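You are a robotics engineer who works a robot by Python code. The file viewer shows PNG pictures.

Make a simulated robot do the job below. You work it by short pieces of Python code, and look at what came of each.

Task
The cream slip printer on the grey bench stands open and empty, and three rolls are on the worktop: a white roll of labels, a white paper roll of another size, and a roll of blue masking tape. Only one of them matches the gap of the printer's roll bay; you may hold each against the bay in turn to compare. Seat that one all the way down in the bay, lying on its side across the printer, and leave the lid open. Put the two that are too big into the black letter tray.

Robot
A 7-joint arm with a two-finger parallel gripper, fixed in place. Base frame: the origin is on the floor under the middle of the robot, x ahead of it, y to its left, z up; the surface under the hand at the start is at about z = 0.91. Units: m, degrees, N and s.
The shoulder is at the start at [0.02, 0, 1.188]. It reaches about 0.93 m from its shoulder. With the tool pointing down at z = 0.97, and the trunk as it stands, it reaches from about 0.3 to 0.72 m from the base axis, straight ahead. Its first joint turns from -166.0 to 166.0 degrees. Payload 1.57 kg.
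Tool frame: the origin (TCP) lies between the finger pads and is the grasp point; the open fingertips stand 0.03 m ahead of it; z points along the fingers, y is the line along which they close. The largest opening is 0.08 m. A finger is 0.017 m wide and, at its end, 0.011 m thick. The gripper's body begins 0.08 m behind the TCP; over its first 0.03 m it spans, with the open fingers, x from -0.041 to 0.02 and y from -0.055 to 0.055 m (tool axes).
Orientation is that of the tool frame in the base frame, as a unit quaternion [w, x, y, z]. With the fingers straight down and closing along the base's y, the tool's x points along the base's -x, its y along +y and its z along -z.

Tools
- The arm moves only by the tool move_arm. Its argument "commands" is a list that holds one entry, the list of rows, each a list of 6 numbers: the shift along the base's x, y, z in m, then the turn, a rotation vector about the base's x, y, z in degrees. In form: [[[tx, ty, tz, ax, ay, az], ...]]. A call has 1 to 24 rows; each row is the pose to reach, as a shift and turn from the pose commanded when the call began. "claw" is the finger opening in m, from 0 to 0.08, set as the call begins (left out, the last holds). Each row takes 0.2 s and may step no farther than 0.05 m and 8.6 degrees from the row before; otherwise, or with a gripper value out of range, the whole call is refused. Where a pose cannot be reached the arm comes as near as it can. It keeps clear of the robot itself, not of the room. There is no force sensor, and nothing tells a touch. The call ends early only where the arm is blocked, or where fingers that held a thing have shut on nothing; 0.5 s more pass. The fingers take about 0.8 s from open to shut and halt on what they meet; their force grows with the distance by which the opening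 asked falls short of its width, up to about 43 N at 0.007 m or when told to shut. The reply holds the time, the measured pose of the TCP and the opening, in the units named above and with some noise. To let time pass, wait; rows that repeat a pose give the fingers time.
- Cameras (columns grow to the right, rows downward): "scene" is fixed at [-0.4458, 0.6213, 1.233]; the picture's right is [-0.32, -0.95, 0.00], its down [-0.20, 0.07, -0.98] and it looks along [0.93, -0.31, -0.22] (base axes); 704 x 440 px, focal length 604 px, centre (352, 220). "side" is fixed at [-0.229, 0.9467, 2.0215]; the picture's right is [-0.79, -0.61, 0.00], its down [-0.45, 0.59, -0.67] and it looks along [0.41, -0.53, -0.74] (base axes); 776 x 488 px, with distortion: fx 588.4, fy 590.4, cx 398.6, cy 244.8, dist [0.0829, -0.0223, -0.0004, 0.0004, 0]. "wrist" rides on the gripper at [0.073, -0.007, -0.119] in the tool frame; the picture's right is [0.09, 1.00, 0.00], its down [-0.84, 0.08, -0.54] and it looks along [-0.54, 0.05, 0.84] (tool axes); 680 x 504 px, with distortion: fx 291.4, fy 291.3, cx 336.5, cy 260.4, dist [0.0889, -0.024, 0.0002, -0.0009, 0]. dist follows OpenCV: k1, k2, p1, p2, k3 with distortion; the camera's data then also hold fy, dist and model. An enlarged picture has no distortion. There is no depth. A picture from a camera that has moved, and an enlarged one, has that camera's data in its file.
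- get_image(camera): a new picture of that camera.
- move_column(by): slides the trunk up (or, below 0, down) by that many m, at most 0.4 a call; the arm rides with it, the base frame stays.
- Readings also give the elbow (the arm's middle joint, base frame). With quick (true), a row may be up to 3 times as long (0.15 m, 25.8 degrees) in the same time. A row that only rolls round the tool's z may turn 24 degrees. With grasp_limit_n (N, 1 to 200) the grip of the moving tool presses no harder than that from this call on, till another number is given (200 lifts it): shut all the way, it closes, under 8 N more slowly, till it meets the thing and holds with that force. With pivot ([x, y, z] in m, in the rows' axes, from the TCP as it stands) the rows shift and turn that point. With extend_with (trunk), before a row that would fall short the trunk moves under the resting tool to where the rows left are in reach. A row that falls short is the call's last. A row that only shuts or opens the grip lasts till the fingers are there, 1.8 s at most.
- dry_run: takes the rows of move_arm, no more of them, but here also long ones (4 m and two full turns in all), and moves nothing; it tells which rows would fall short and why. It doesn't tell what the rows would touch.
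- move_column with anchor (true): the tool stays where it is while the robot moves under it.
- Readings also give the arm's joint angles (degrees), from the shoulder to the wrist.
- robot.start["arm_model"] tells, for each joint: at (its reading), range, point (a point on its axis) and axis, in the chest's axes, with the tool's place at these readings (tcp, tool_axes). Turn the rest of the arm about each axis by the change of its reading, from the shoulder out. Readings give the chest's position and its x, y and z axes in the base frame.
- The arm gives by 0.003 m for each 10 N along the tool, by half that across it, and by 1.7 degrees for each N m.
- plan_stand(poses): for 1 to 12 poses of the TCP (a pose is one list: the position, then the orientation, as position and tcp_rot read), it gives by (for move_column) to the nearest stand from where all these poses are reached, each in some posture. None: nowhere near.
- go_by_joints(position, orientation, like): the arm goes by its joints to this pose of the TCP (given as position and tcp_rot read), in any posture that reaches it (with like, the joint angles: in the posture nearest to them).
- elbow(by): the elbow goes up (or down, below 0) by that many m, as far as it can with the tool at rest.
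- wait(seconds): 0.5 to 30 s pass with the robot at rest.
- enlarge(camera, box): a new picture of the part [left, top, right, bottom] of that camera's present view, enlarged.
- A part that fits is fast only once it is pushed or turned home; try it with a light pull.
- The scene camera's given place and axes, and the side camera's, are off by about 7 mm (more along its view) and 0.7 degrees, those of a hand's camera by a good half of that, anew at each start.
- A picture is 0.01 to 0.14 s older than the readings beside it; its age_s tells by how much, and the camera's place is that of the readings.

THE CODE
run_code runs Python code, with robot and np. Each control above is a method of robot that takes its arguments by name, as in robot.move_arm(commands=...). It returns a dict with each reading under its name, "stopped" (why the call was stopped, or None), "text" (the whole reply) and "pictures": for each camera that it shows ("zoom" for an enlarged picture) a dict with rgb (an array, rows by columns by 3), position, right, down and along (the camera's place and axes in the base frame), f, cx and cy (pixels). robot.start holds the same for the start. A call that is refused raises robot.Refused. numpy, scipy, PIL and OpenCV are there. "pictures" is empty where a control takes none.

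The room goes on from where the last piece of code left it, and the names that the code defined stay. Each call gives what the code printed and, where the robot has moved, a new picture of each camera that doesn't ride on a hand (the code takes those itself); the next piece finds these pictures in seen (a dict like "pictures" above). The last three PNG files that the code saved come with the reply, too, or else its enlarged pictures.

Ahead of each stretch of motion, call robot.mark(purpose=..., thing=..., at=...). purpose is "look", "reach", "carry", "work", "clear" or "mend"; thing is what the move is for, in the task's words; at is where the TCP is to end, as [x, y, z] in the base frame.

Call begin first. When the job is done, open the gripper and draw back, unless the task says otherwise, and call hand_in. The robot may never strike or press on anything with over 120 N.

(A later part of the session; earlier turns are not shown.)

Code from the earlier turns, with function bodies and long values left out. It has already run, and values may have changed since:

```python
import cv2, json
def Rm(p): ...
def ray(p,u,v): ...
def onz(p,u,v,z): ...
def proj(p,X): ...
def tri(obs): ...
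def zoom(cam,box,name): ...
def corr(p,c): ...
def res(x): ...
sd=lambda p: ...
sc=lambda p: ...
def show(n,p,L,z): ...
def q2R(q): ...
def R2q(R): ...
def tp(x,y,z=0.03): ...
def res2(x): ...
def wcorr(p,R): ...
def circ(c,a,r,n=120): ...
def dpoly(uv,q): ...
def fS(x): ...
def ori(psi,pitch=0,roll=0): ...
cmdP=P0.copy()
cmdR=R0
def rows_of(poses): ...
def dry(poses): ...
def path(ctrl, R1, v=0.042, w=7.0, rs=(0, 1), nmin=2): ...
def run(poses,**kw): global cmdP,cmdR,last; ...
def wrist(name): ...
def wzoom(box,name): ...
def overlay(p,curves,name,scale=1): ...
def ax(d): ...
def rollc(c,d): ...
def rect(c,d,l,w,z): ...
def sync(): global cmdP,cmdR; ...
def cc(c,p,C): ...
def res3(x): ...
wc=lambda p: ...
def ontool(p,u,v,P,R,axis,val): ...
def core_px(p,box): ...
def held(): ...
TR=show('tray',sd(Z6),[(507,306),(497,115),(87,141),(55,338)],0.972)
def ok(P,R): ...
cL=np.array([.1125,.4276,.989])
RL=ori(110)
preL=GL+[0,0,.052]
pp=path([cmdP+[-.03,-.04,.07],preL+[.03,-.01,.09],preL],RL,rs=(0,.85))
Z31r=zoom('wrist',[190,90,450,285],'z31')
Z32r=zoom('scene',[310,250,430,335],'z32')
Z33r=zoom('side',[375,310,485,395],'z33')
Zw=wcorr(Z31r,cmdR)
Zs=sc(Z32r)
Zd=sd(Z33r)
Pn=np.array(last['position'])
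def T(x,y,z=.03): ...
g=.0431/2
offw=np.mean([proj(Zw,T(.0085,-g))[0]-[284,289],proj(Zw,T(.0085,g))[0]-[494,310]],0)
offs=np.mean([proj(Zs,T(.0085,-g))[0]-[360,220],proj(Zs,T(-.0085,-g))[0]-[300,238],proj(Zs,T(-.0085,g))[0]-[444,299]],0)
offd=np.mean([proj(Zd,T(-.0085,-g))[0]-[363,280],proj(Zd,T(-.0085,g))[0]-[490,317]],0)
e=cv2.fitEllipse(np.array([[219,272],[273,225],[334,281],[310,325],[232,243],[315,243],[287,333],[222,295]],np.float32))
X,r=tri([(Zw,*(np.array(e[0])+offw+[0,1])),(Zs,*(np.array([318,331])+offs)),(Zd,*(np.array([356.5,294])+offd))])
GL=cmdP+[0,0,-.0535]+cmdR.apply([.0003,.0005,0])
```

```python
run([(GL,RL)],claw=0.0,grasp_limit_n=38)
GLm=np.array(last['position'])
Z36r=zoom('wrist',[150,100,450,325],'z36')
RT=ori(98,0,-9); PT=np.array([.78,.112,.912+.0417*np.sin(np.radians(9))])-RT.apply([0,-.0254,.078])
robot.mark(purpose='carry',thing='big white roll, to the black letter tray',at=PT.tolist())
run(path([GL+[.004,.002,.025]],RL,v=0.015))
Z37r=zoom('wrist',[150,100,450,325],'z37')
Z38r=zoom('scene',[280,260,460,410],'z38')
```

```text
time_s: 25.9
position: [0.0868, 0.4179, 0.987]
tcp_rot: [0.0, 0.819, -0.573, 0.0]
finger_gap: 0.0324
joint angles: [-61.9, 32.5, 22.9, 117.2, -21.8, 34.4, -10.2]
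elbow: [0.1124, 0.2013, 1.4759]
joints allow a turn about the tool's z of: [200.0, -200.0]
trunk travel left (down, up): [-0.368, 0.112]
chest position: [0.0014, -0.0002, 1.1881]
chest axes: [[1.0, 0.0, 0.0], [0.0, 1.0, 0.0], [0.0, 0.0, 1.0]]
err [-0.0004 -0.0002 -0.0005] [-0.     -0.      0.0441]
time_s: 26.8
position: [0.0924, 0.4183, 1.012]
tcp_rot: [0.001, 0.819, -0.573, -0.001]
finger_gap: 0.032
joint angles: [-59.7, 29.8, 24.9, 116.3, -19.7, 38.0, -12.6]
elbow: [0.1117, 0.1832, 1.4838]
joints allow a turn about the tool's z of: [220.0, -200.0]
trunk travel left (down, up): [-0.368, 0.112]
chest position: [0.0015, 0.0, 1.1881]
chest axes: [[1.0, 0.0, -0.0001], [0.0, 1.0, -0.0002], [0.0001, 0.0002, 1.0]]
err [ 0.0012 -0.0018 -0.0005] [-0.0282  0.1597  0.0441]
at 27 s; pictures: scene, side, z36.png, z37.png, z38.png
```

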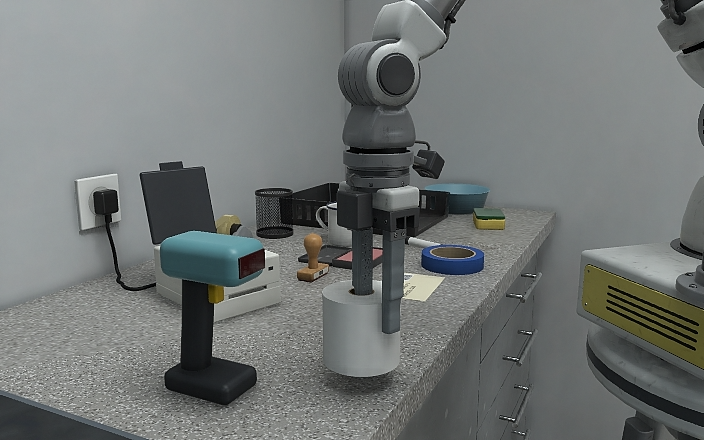

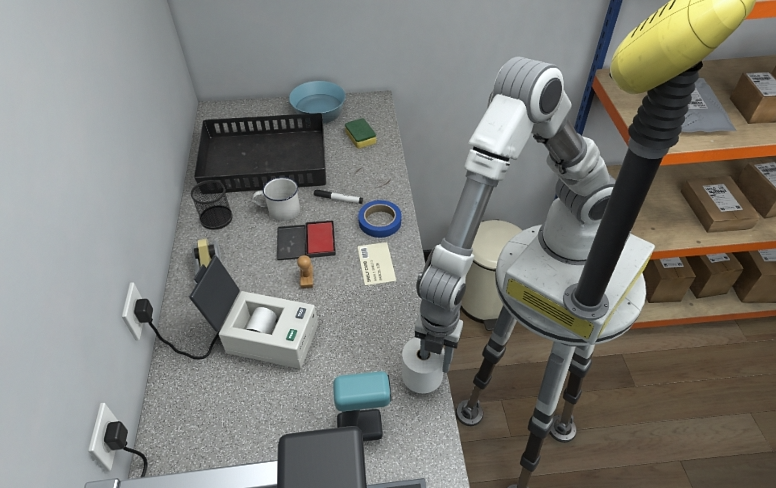

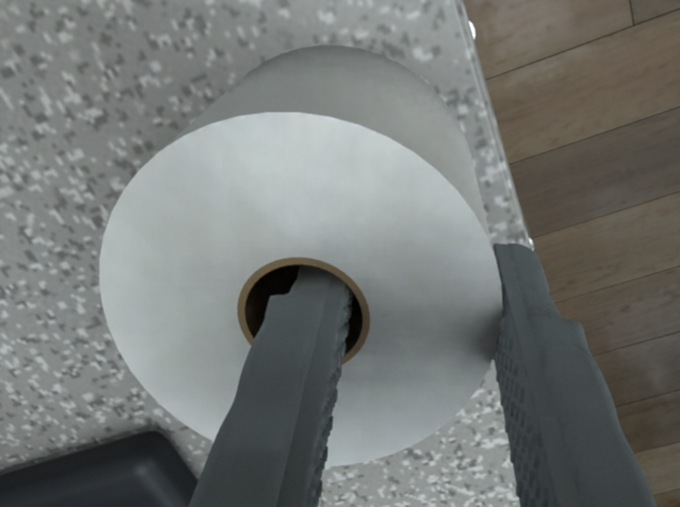

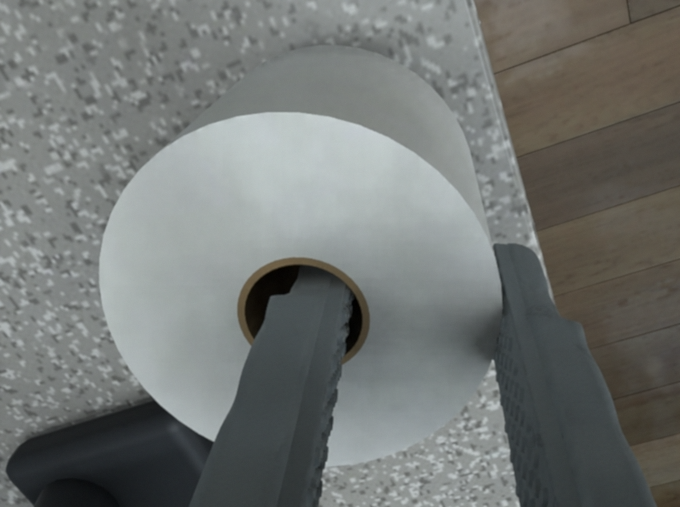

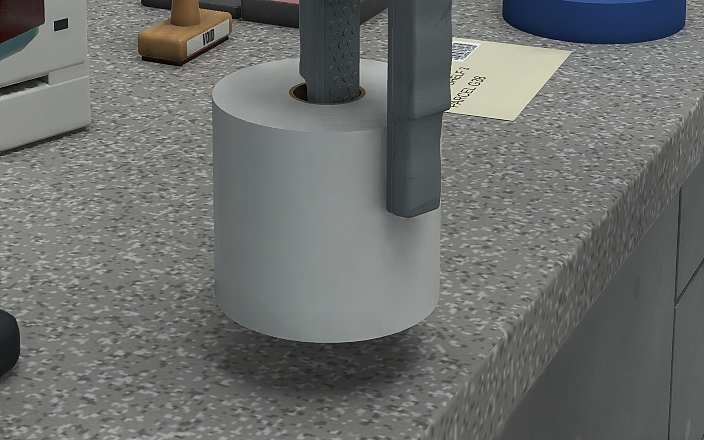

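```python
def bigpose(rho,h):
    R=ori(98.5,0,-rho); return np.array([.781,.116,.912+h+.0417*np.sin(np.radians(rho))])-R.apply([0,-.0254,.078]),R
PT,RT=bigpose(9,0); PA,RA=bigpose(13,.078)
robot.mark(purpose='carry',thing='big white roll, to the black letter tray',at=PT.tolist())
pp=path([cmdP+[.03,0,.10],PA+[-.12,.04,.05],PA],RA,v=0.04,rs=(.2,.95))
print(np.array([P for P,R in pp])); dry(pp+[(PT,RT)])
```

```text
[[0.0948 0.4195 1.0207]
 [0.1128 0.4128 1.0393]
 [0.145  0.3981 1.0565]
 [0.179  0.3818 1.0681]
 [0.2135 0.3647 1.0767]
 [0.2483 0.3473 1.0833]
 [0.2833 0.3297 1.0884]
 [0.3183 0.3119 1.0925]
 [0.3534 0.2941 1.0955]
 [0.3885 0.2763 1.0977]
 [0.4237 0.2585 1.0992]
 [0.459  0.2408 1.0999]
 [0.4942 0.2231 1.0999]
 [0.5296 0.2055 1.0991]
 [0.565  0.188  1.0976]
 [0.6004 0.1708 1.0952]
 [0.6359 0.1539 1.0917]
 [0.6715 0.1376 1.0868]
 [0.707  0.1221 1.0797]
 [0.7312 0.1125 1.0727]
 [0.7392 0.1097 1.0697]]
every row is in reach
at 27 s; pictures: scene, side
```

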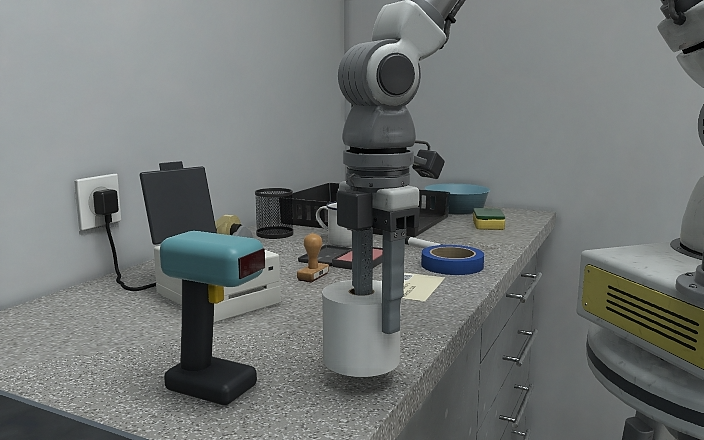

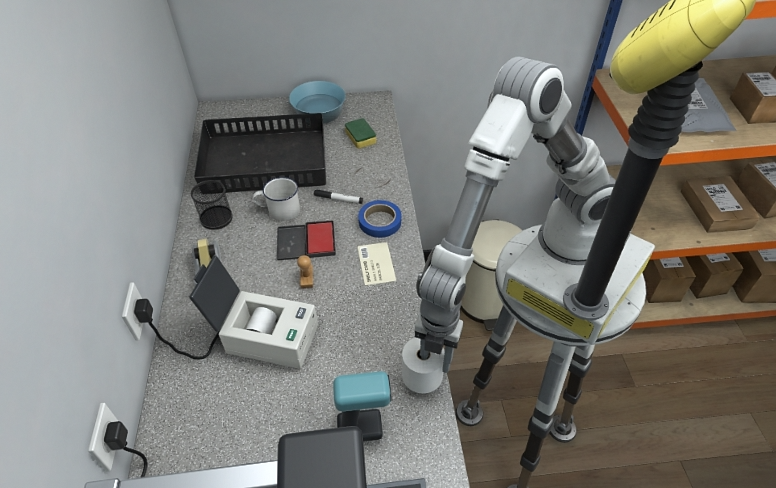

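```python
run(pp)
W10=wrist('w10')
def bigc(P,R): a=R.apply([0,0,1]); return [circ(P+R.apply([0,-.0254,z]),a,.0417) for z in(-.002,.078)]
TRb=TR.copy(); TRb[:,2]=.912
cv=[np.vstack([TR,TR[:1]]),circ(np.array([.781,.116,.912]),np.array([0,0,1.]),.0417)]+bigc(np.array(last['position']),cmdR)
Z40=sd(zoom('side',[230,70,410,210],'z40')); overlay(Z40,cv,'z40o',1.5)
Z41=sc(zoom('scene',[320,110,520,250],'z41')); overlay(Z41,cv,'z41o',1.5)
overlay(W10,[np.linspace(TR[0],TR[0]+(TR[i]-TR[0])*.4,10) for i in(1,3)]+cv[1:],'w10o',1.5)
overlay(Z40,cv,'z40o',1.5)
```

```text
time_s: 31.6
position: [0.739, 0.108, 1.0713]
tcp_rot: [-0.086, 0.753, -0.648, 0.074]
finger_gap: 0.032
joint angles: [-3.6, 63.6, 15.7, 38.1, -15.5, 66.4, -84.9]
elbow: [0.3532, 0.0288, 1.318]
joints allow a turn about the tool's z of: [270.0, -90.0]
trunk travel left (down, up): [-0.368, 0.112]
chest position: [0.0015, -0.0002, 1.1881]
chest axes: [[1.0, 0.0, -0.0001], [0.0, 1.0, 0.0], [0.0001, 0.0, 1.0]]
err [-0.0002 -0.0017  0.0016] [ 0.0052 -0.03    0.0723]
at 32 s; pictures: scene, side, z41o.png, w10o.png, z40o.png
```

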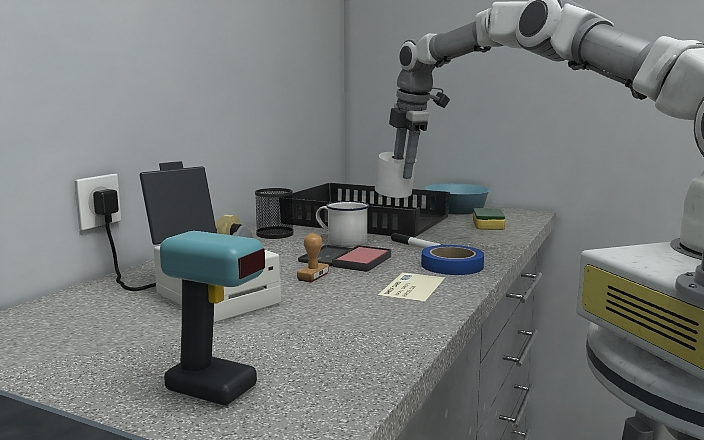

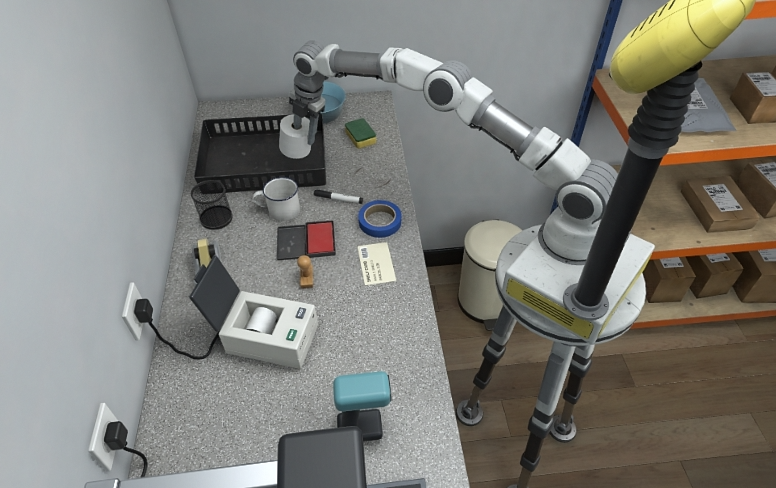

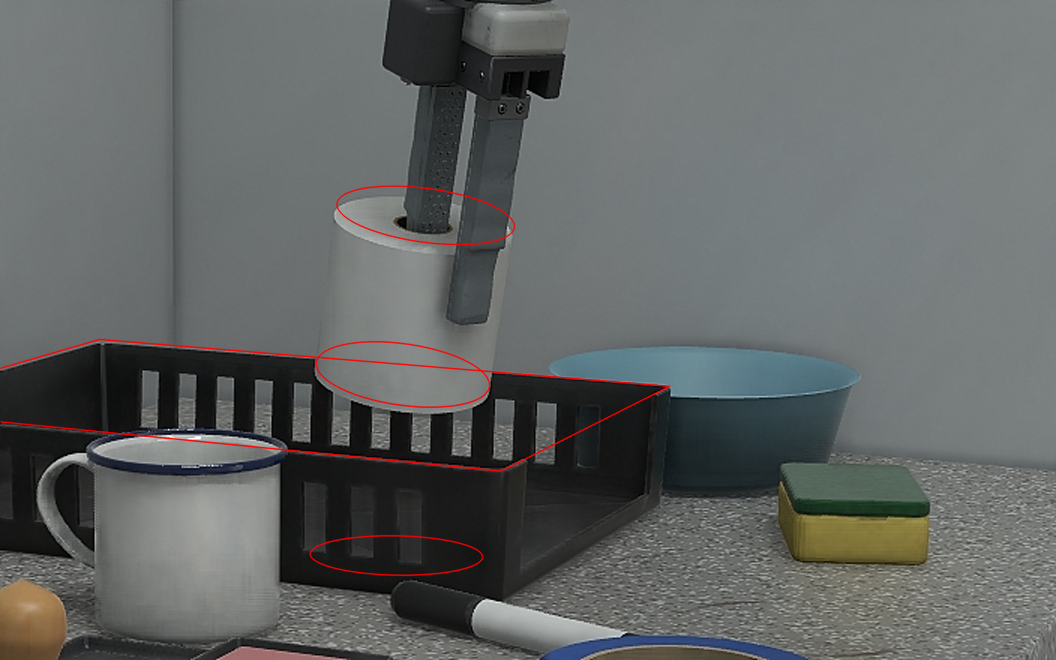

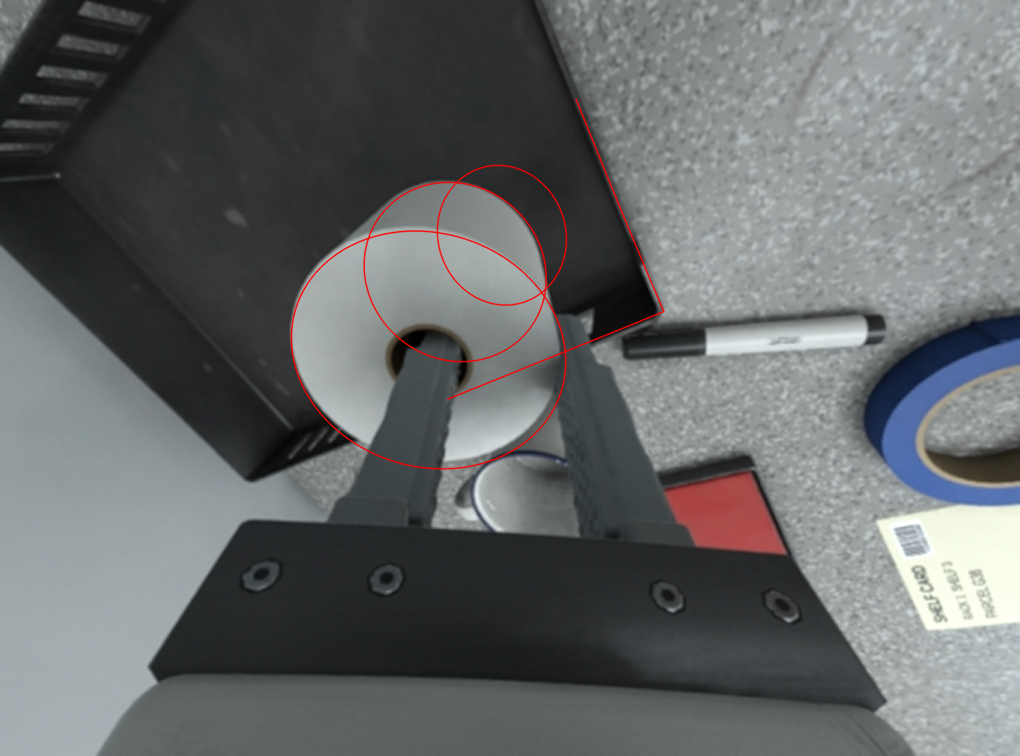

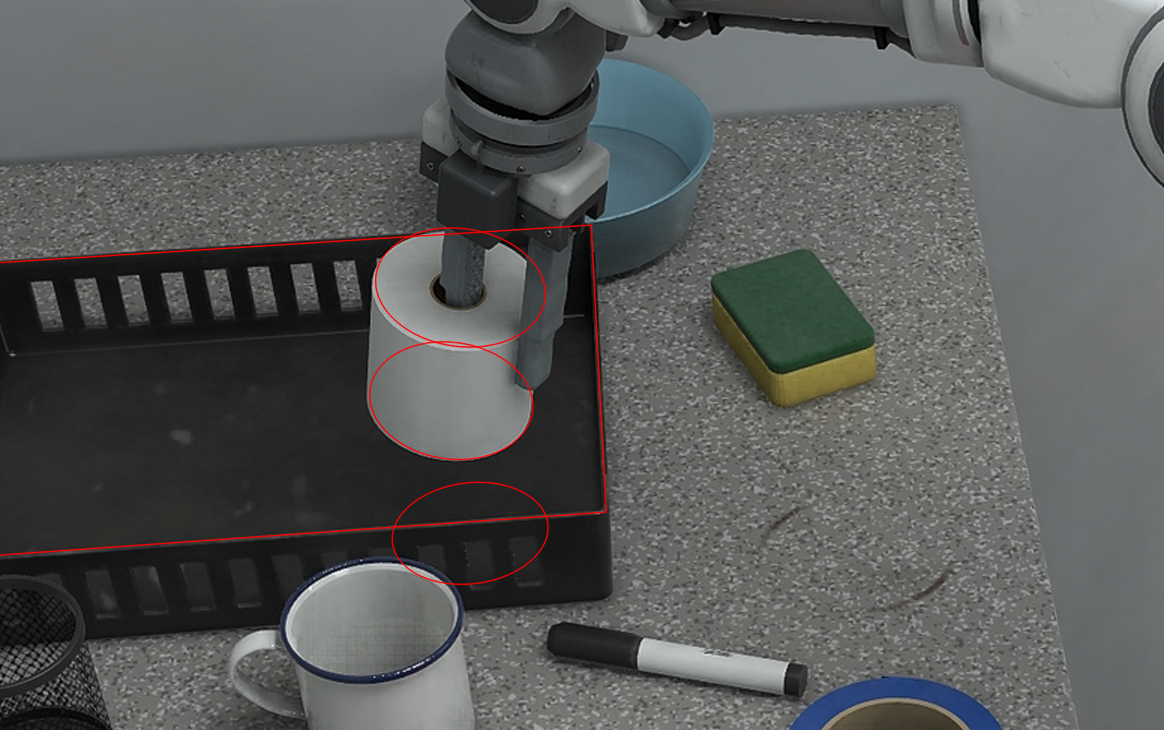

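```python
run(path([PT+[0,0,.0005]],RT,v=0.02))
Z42r=zoom('wrist',[150,100,450,325],'z42')
W11=wrist('w11')
Z43=sc(zoom('scene',[340,150,480,250],'z43'))
```

```text
time_s: 33.4
position: [0.7442, 0.11, 0.9928]
tcp_rot: [-0.059, 0.756, -0.65, 0.052]
finger_gap: 0.032
joint angles: [-5.4, 75.6, 15.2, 25.9, -15.6, 70.3, -86.3]
elbow: [0.3731, 0.0432, 1.2478]
joints allow a turn about the tool's z of: [260.0, -90.0]
trunk travel left (down, up): [-0.368, 0.112]
chest position: [0.0014, -0.0001, 1.1882]
chest axes: [[1.0, 0.0, 0.0], [0.0, 1.0, -0.0001], [0.0, 0.0001, 1.0]]
err [ 0.0001 -0.0005  0.0007] [-0.1061 -0.0359  0.1142]
at 33 s; pictures: scene, side, z42.png, w11.png, z43.png
```

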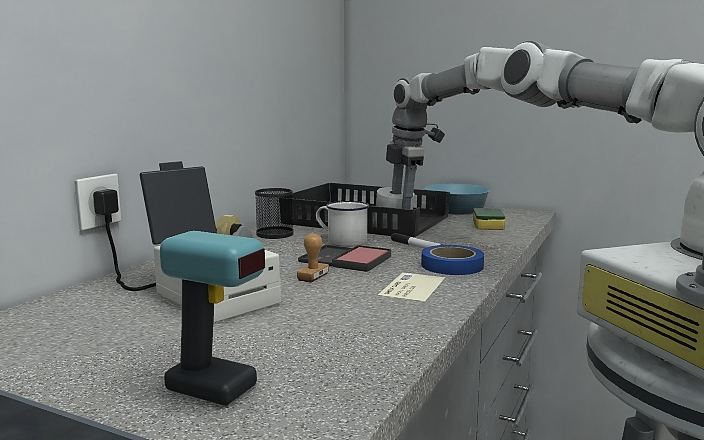

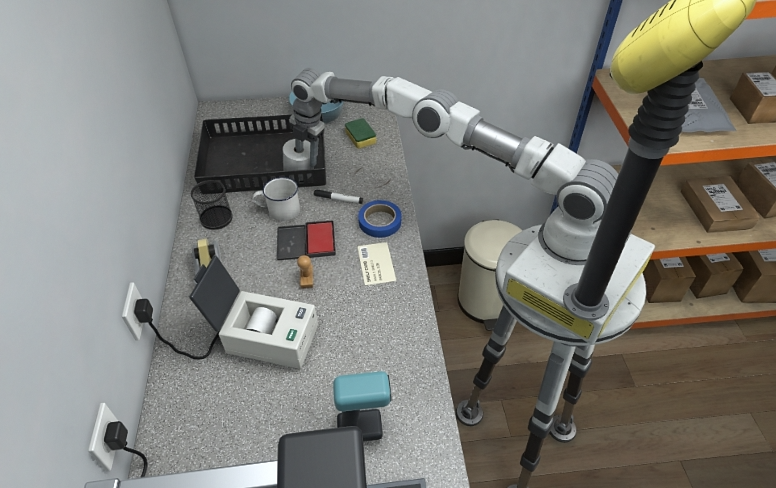

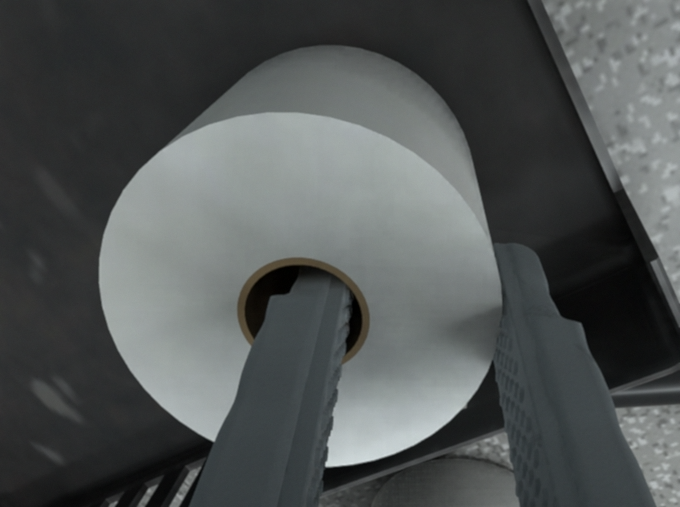

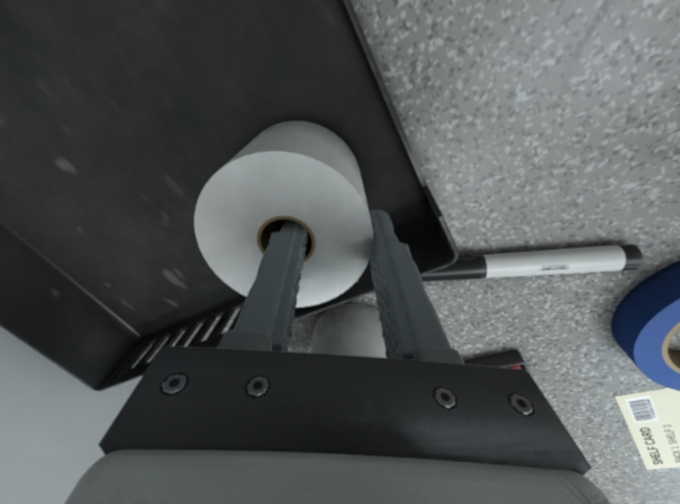

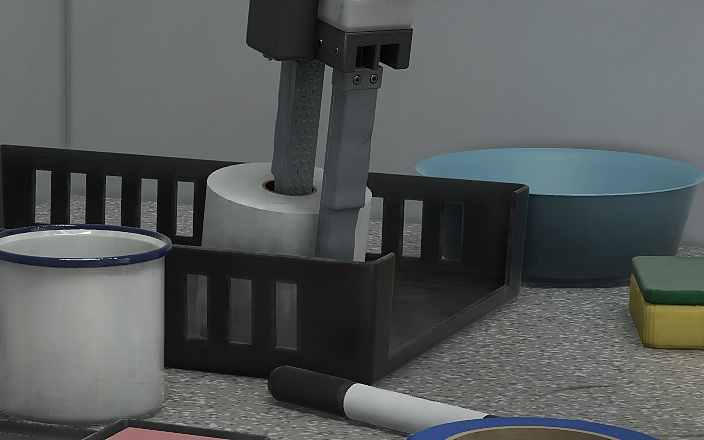

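```python
robot.mark(purpose='clear',thing='big white roll, in the black letter tray',at=(cmdP+[-.004,0,.05]).tolist())
run([(cmdP.copy(),RT)],claw=0.061)
Z44r=zoom('wrist',[130,100,470,355],'z44')
Z45=sc(zoom('scene',[340,150,480,250],'z45'))
Z46=sd(zoom('side',[250,110,370,200],'z46'))
```

```text
time_s: 34.2
position: [0.7445, 0.1092, 0.9912]
tcp_rot: [-0.059, 0.756, -0.65, 0.052]
finger_gap: 0.061
joint angles: [-5.4, 75.7, 15.2, 26.0, -15.6, 70.2, -86.3]
elbow: [0.3723, 0.0398, 1.2446]
joints allow a turn about the tool's z of: [260.0, -90.0]
trunk travel left (down, up): [-0.368, 0.112]
chest position: [0.0014, -0.0002, 1.1881]
chest axes: [[1.0, 0.0, 0.0], [0.0, 1.0, 0.0], [0.0, 0.0, 1.0]]
err [ 0.0004 -0.0013 -0.0009] [-0.1061 -0.0359  0.1142]
at 34 s; pictures: scene, side, z44.png, z45.png, z46.png
```

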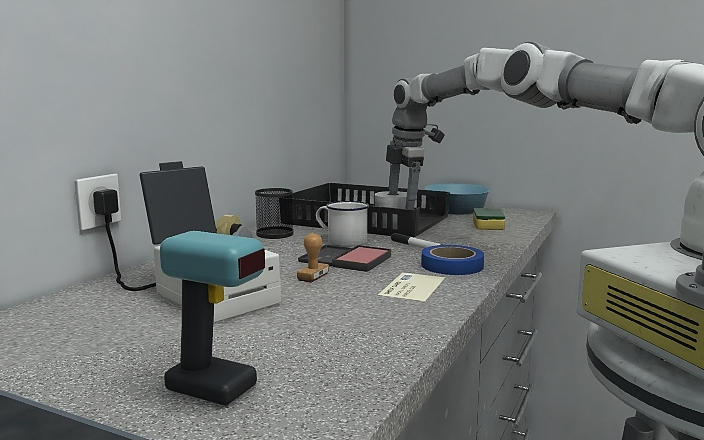

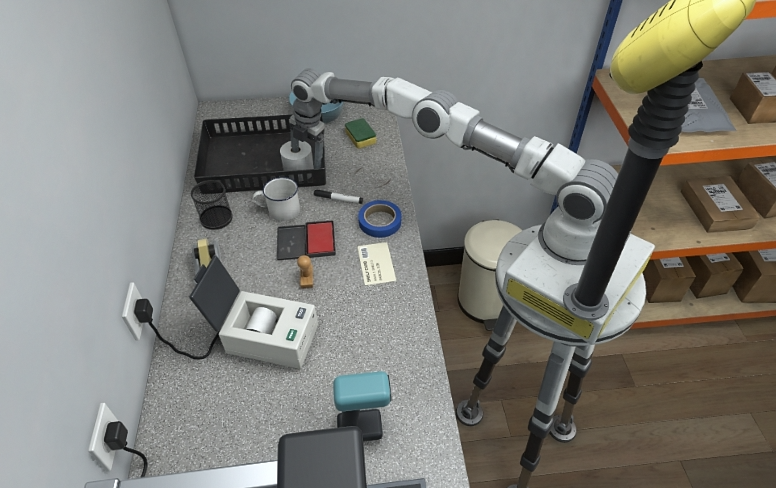

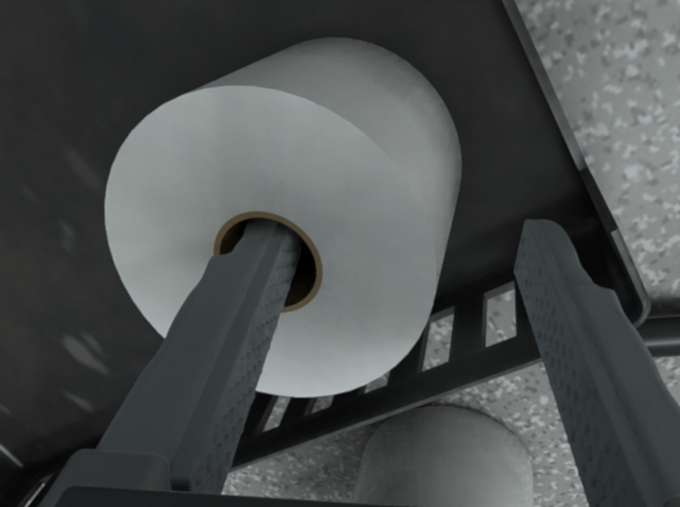

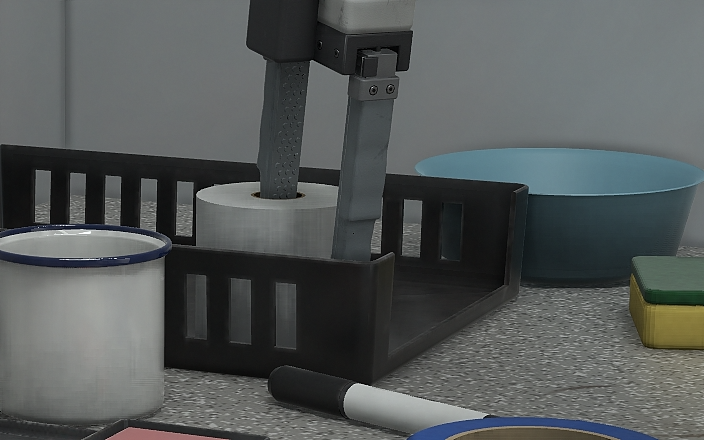

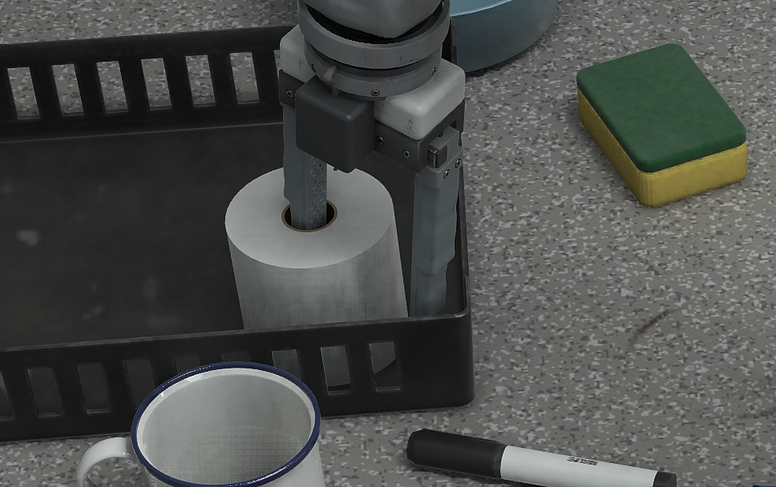

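```python
print('big roll',onz(Z46,309,216,.992))
def tapepose(c,zf,psi,th=40):
    R=ori(psi,th); A=np.array([c[0],c[1],zf+.0035])+ax(psi)*.0023-ax(psi+90)*.0454
    return A-R.apply([.0085,0,.03]),R
cT=np.array([.4782,.122]); GT,RTp=tapepose(cT,.909,35)
cD=np.array([.865,.040]); DT,RD=tapepose(cD,.912,-8)
upL=cmdP+[-.004,-.0006,.048]
print(GT,DT)
dry([(upL,RT),(np.array([.62,.09,1.06]),ori(68,20,-4)),(GT+[0,0,.045],RTp),(GT,RTp),(GT+[0,0,.05],RTp),(np.array([.66,0,1.03]),ori(10,40)),(DT+[-.01,0,.07],RD),(DT,RD)])
```

```text
big roll [0.7794 0.1164 0.992 ]
[0.4957 0.0788 0.9409] [ 0.8483 -0.0035  0.9439]
every row is in reach
at 34 s; pictures: scene, side
```

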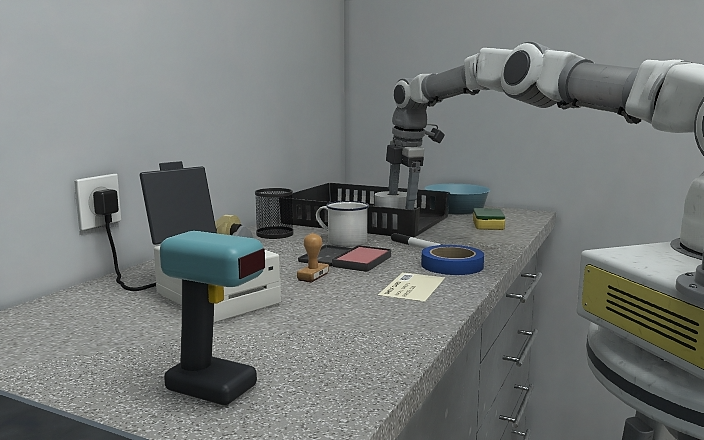

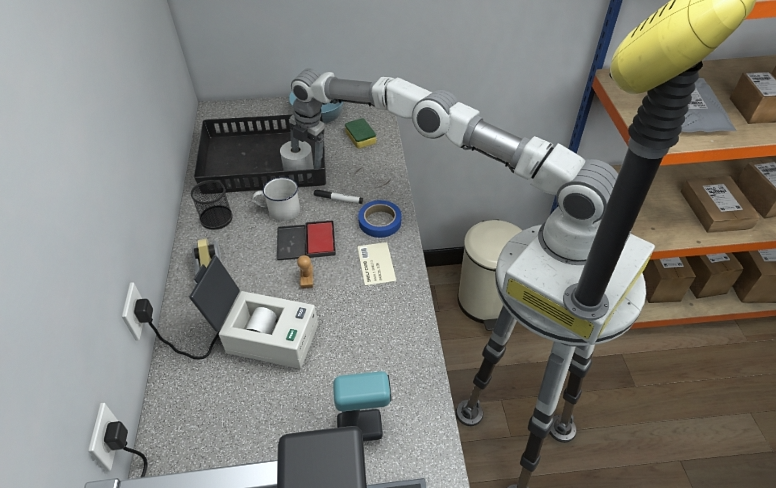

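```python
robot.mark(purpose='clear',thing='big white roll, in the black letter tray',at=upL.tolist())
run(path([upL],RT,v=0.02))
Z47=sc(zoom('scene',[340,130,480,250],'z47'))
if not last['stopped']:
    preT=GT+[0,0,.042]
    robot.mark(purpose='reach',thing='roll of blue masking tape',at=GT.tolist())
    pp=path([cmdP+[-.05,-.005,.04],preT+[0,0,.08],preT],RTp,rs=(0,.92))
    run(pp,claw=0.042)
    W12=wrist('w12')
    tc=lambda c,z0:[circ(np.array([c[0],c[1],z0+h]),np.array([0,0,1.]),r) for h in(0,.024) for r in(.0385,.0555)]
    overlay(W12,tc(cT,.909),'w12o',2)
    Z48=sc(zoom('scene',[400,190,540,290],'z48'))
```

```text
time_s: 35.4
position: [0.7408, 0.109, 1.0413]
tcp_rot: [-0.06, 0.756, -0.65, 0.052]
finger_gap: 0.0611
joint angles: [-5.3, 71.8, 15.3, 25.9, -15.2, 74.2, -86.5]
elbow: [0.3695, 0.0435, 1.2681]
joints allow a turn about the tool's z of: [260.0, -90.0]
trunk travel left (down, up): [-0.368, 0.112]
chest position: [0.0013, -0.0003, 1.1881]
chest axes: [[1.0, 0.0, 0.0001], [0.0, 1.0, 0.0001], [-0.0001, -0.0001, 1.0]]
err [ 0.0007 -0.0009  0.0012] [-0.0195 -0.1104  0.1201]
time_s: 38.6
position: [0.4949, 0.0774, 0.9835]
tcp_rot: [0.326, -0.284, 0.896, 0.104]
finger_gap: 0.0434
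joint angles: [42.5, 45.6, 48.7, 129.9, 16.2, -14.4, -64.7]
elbow: [0.2374, -0.1671, 1.4237]
joints allow a turn about the tool's z of: [320.0, -270.0]
trunk travel left (down, up): [-0.368, 0.112]
chest position: [0.0015, -0.0001, 1.1881]
chest axes: [[1.0, 0.0, -0.0001], [0.0, 1.0, -0.0001], [0.0001, 0.0001, 1.0]]
err [-0.0008 -0.0014  0.0006] [0.0611 0.0325 0.1985]
at 39 s; pictures: scene, side, w12.png, w12o.png, z48.png
```

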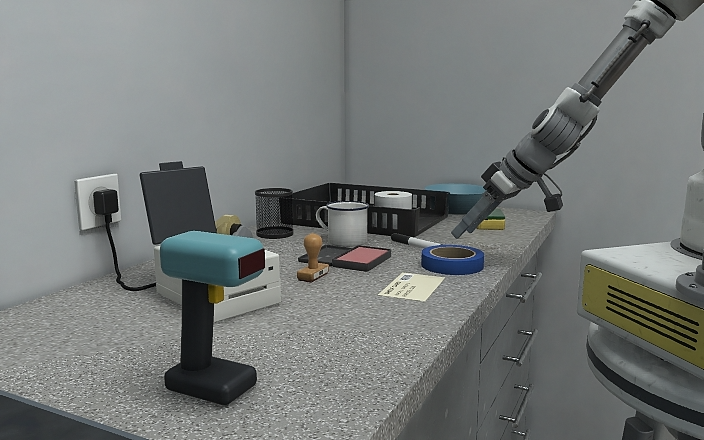

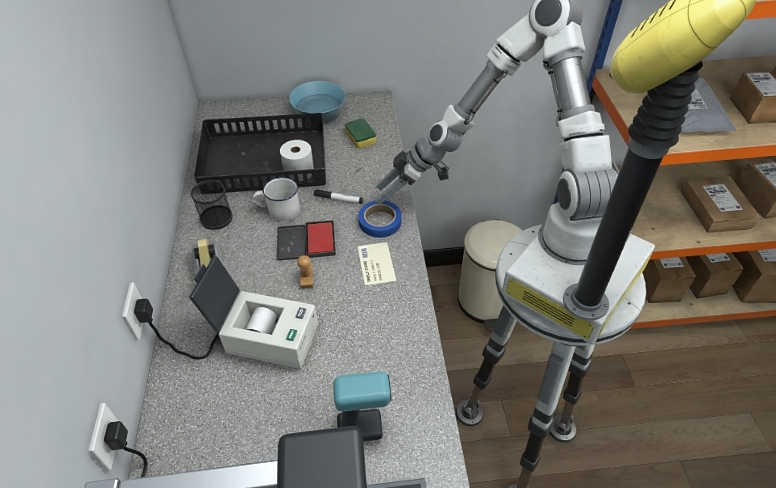

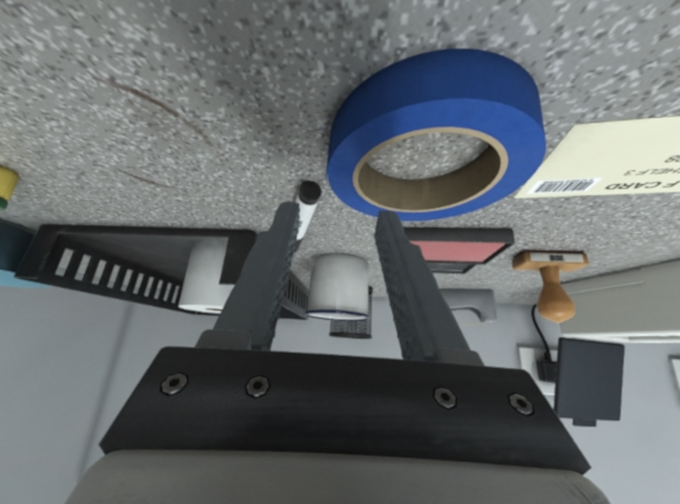

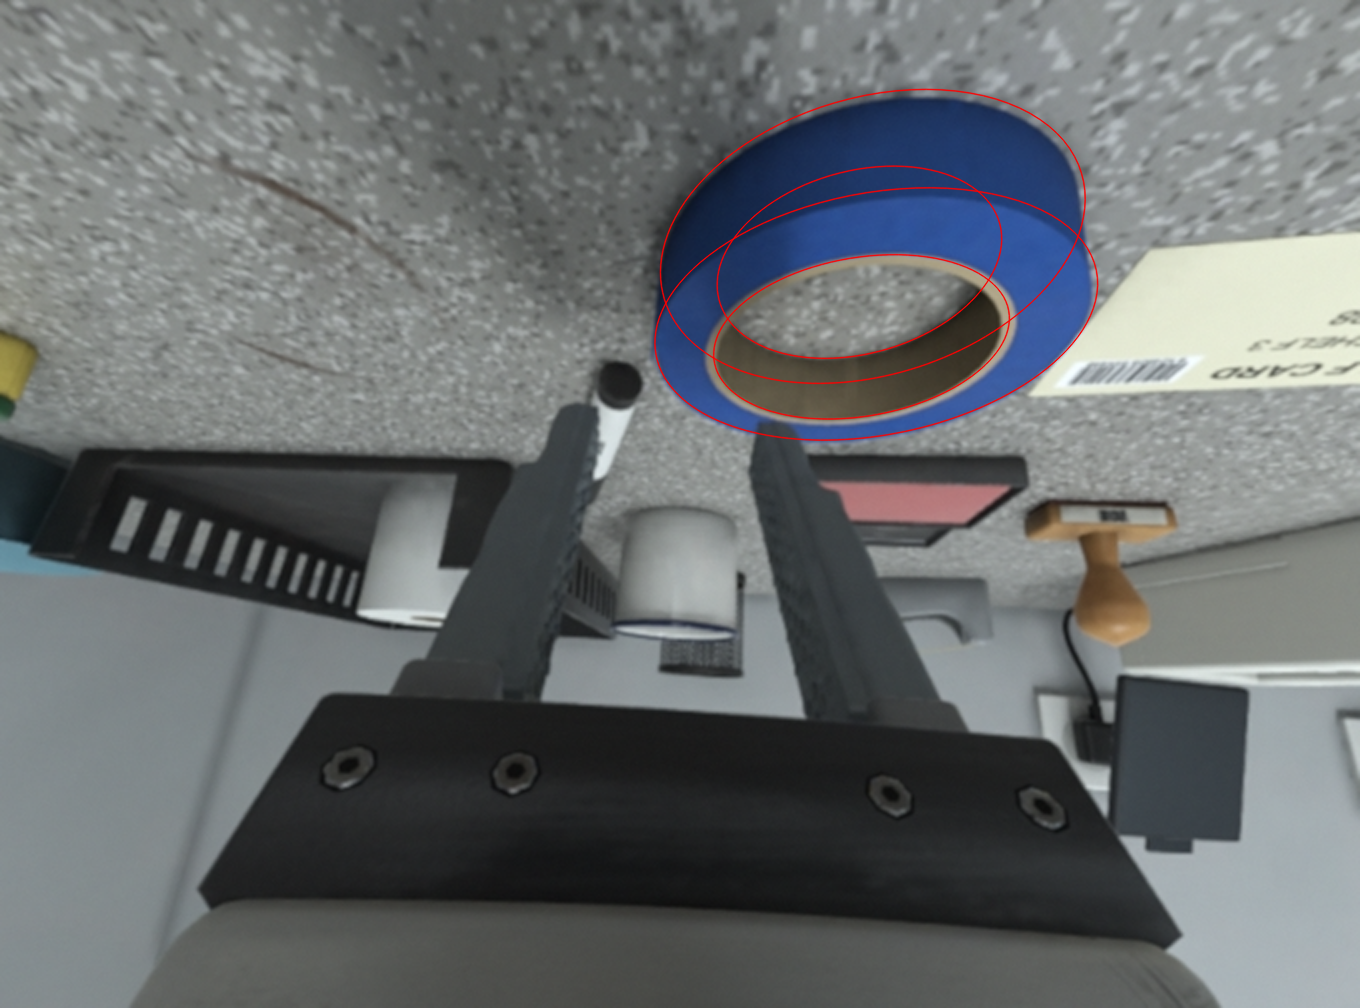

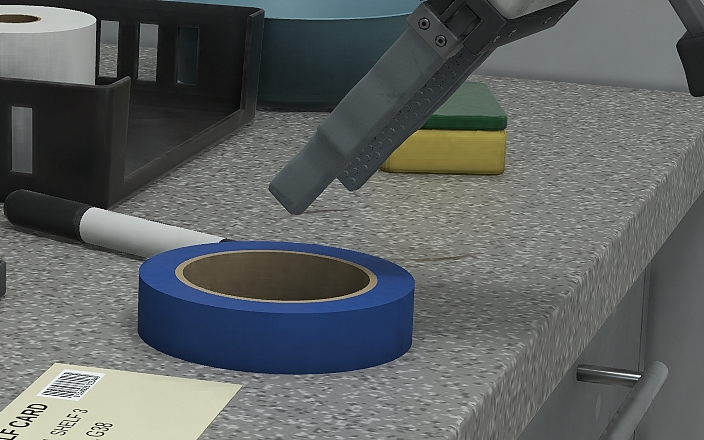

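```python
mk=onz(W12,310,192,.917); fo=GT+RTp.apply([-.0085,-.027,.03]); print('marker end',mk,'outer fingertip',fo,np.linalg.norm((mk-fo)[:2]))
assert np.linalg.norm((mk-fo)[:2])>.022
GT2=GT+ax(35)*.0005
run(path([GT2],RTp,v=0.018))
run([(GT2,RTp)],claw=0.0,grasp_limit_n=28)
GTm=np.array(last['position'])
W13=wrist('w13'); overlay(W13,tc(cT,.909),'w13o',2)
Z49=sc(zoom('scene',[400,190,540,290],'z49'))
```

```text
marker end [0.5622 0.0987 0.917 ] outer fingertip [0.5323 0.0715 0.9234] 0.04044574177332413
time_s: 39.8
position: [0.4971, 0.0779, 0.9416]
tcp_rot: [0.326, -0.283, 0.896, 0.103]
finger_gap: 0.0434
joint angles: [41.5, 53.6, 46.7, 128.5, 14.8, -19.4, -68.5]
elbow: [0.2622, -0.1833, 1.3818]
joints allow a turn about the tool's z of: [320.0, -270.0]
trunk travel left (down, up): [-0.368, 0.112]
chest position: [0.0015, -0.0002, 1.1878]
chest axes: [[1.0, 0.0, -0.0001], [0.0, 1.0, 0.0001], [0.0001, -0.0001, 1.0]]
err [ 0.001  -0.0012  0.0007] [-0.0042  0.0119  0.0585]
time_s: 41.1
position: [0.4971, 0.0779, 0.9417]
tcp_rot: [0.326, -0.283, 0.896, 0.103]
finger_gap: 0.0193
joint angles: [41.5, 53.6, 46.7, 128.5, 14.8, -19.4, -68.5]
elbow: [0.2622, -0.1833, 1.3818]
joints allow a turn about the tool's z of: [320.0, -270.0]
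trunk travel left (down, up): [-0.368, 0.112]
chest position: [0.0014, -0.0002, 1.1877]
chest axes: [[1.0, 0.0, 0.0], [0.0, 1.0, 0.0], [0.0, 0.0, 1.0]]
err [ 0.001  -0.0012  0.0008] [-0.0042  0.0119  0.0585]
at 41 s; pictures: scene, side, w13.png, w13o.png, z49.png
```

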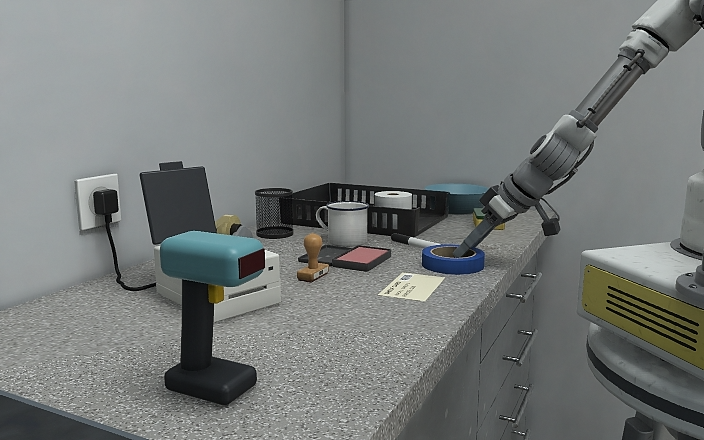

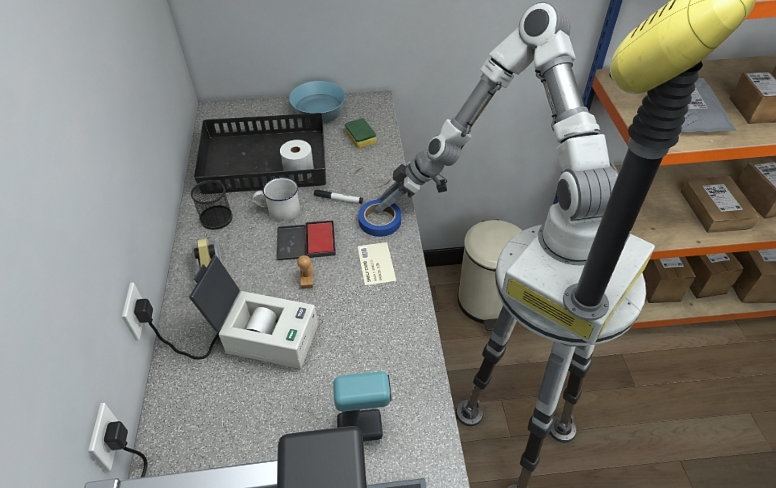

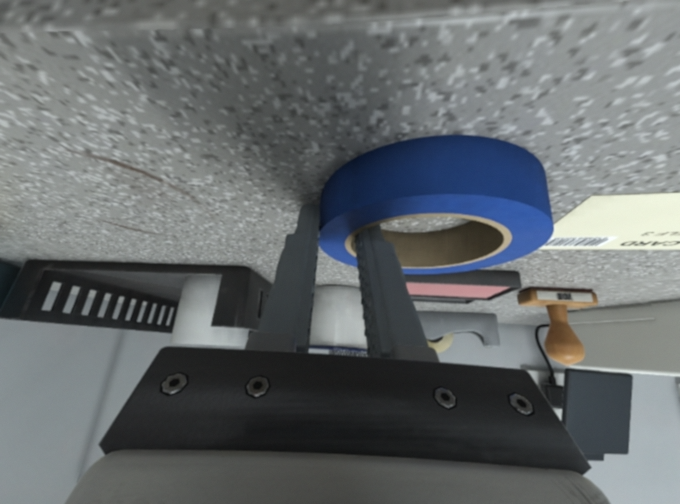

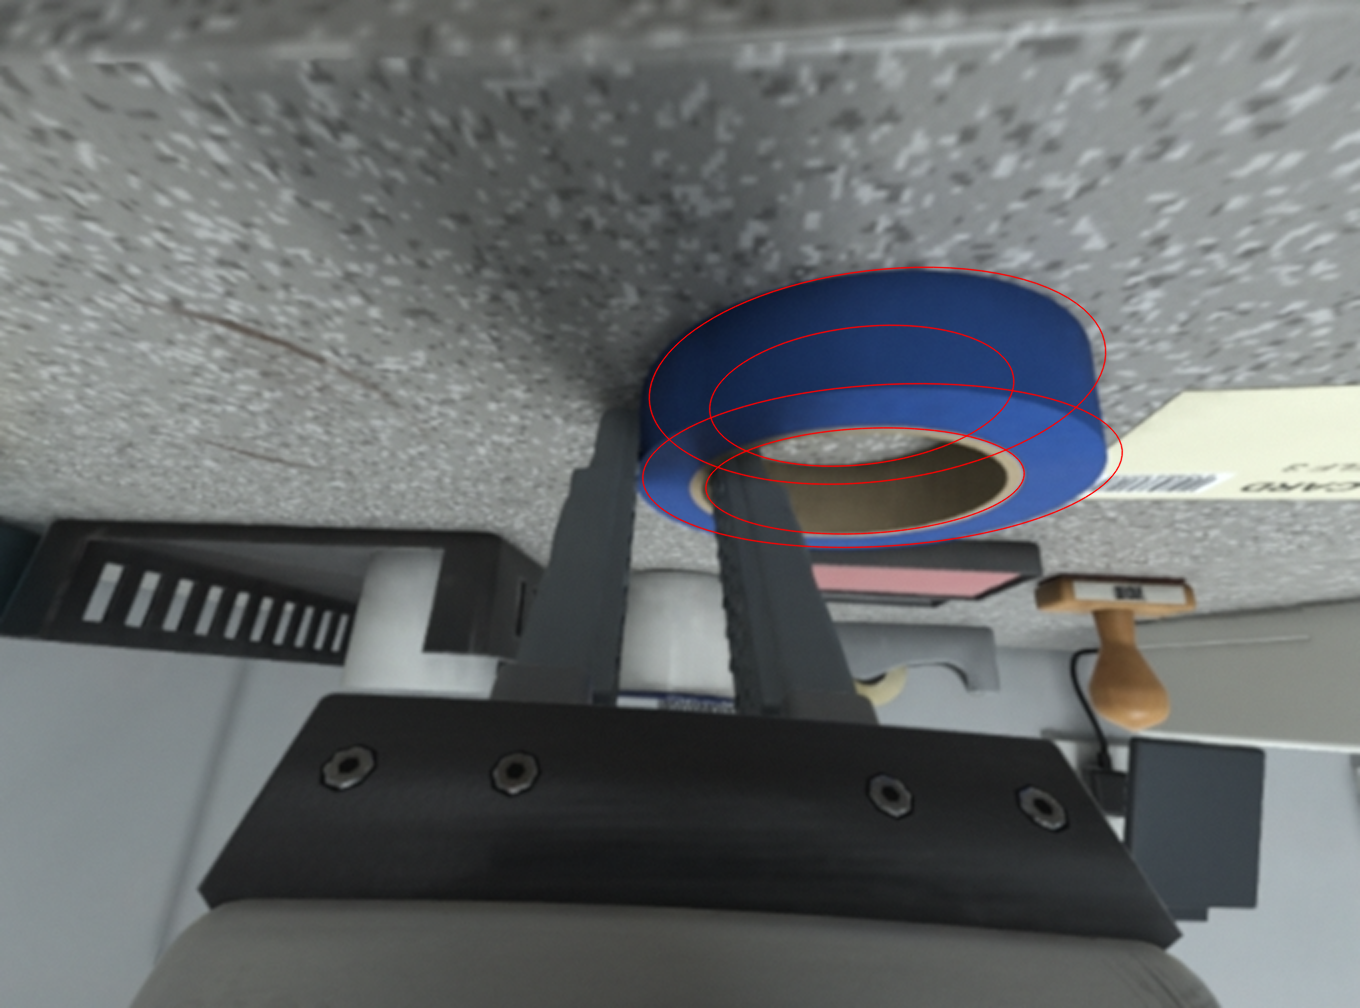

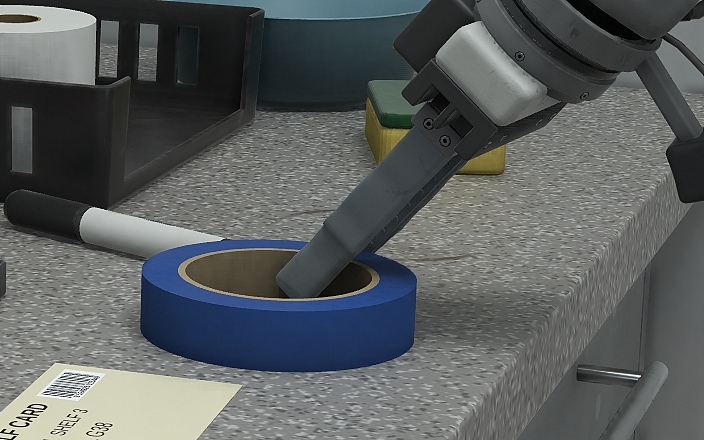

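```python
robot.mark(purpose='carry',thing='roll of blue masking tape, to the black letter tray',at=DT.tolist())
run(path([cmdP+[.003,-.002,.03]],RTp,v=0.018))
W14=wrist('w14')
def blue(p):
    a=p['rgb'].astype(int); m=(a[...,2]-a[...,0]>35)&(a[...,2]-a[...,1]>22); m[300:]=0; m[:,:300]=0; v,u=np.nonzero(m); return u.mean(),v.mean(),m.sum()
print(blue(W13),blue(W14))
Z50=sc(zoom('scene',[400,190,540,290],'z50'))
```

```text
time_s: 42.0
position: [0.499, 0.0767, 0.9721]
tcp_rot: [0.326, -0.284, 0.896, 0.102]
finger_gap: 0.0193
joint angles: [42.2, 48.0, 48.1, 129.0, 16.8, -15.4, -66.8]
elbow: [0.2464, -0.1718, 1.4094]
joints allow a turn about the tool's z of: [320.0, -270.0]
trunk travel left (down, up): [-0.368, 0.112]
chest position: [0.0015, -0.0002, 1.1877]
chest axes: [[1.0, 0.0, -0.0002], [0.0, 1.0, 0.0], [0.0002, 0.0, 1.0]]
err [-0.0001 -0.0004  0.0012] [-0.1442 -0.0322  0.1238]
(np.float64(445.7091883697006), np.float64(193.01158698359413), np.int64(18469)) (np.float64(442.2851742530164), np.float64(192.01755476153488), np.int64(19311))
at 42 s; pictures: scene, side, w14.png, z50.png
```

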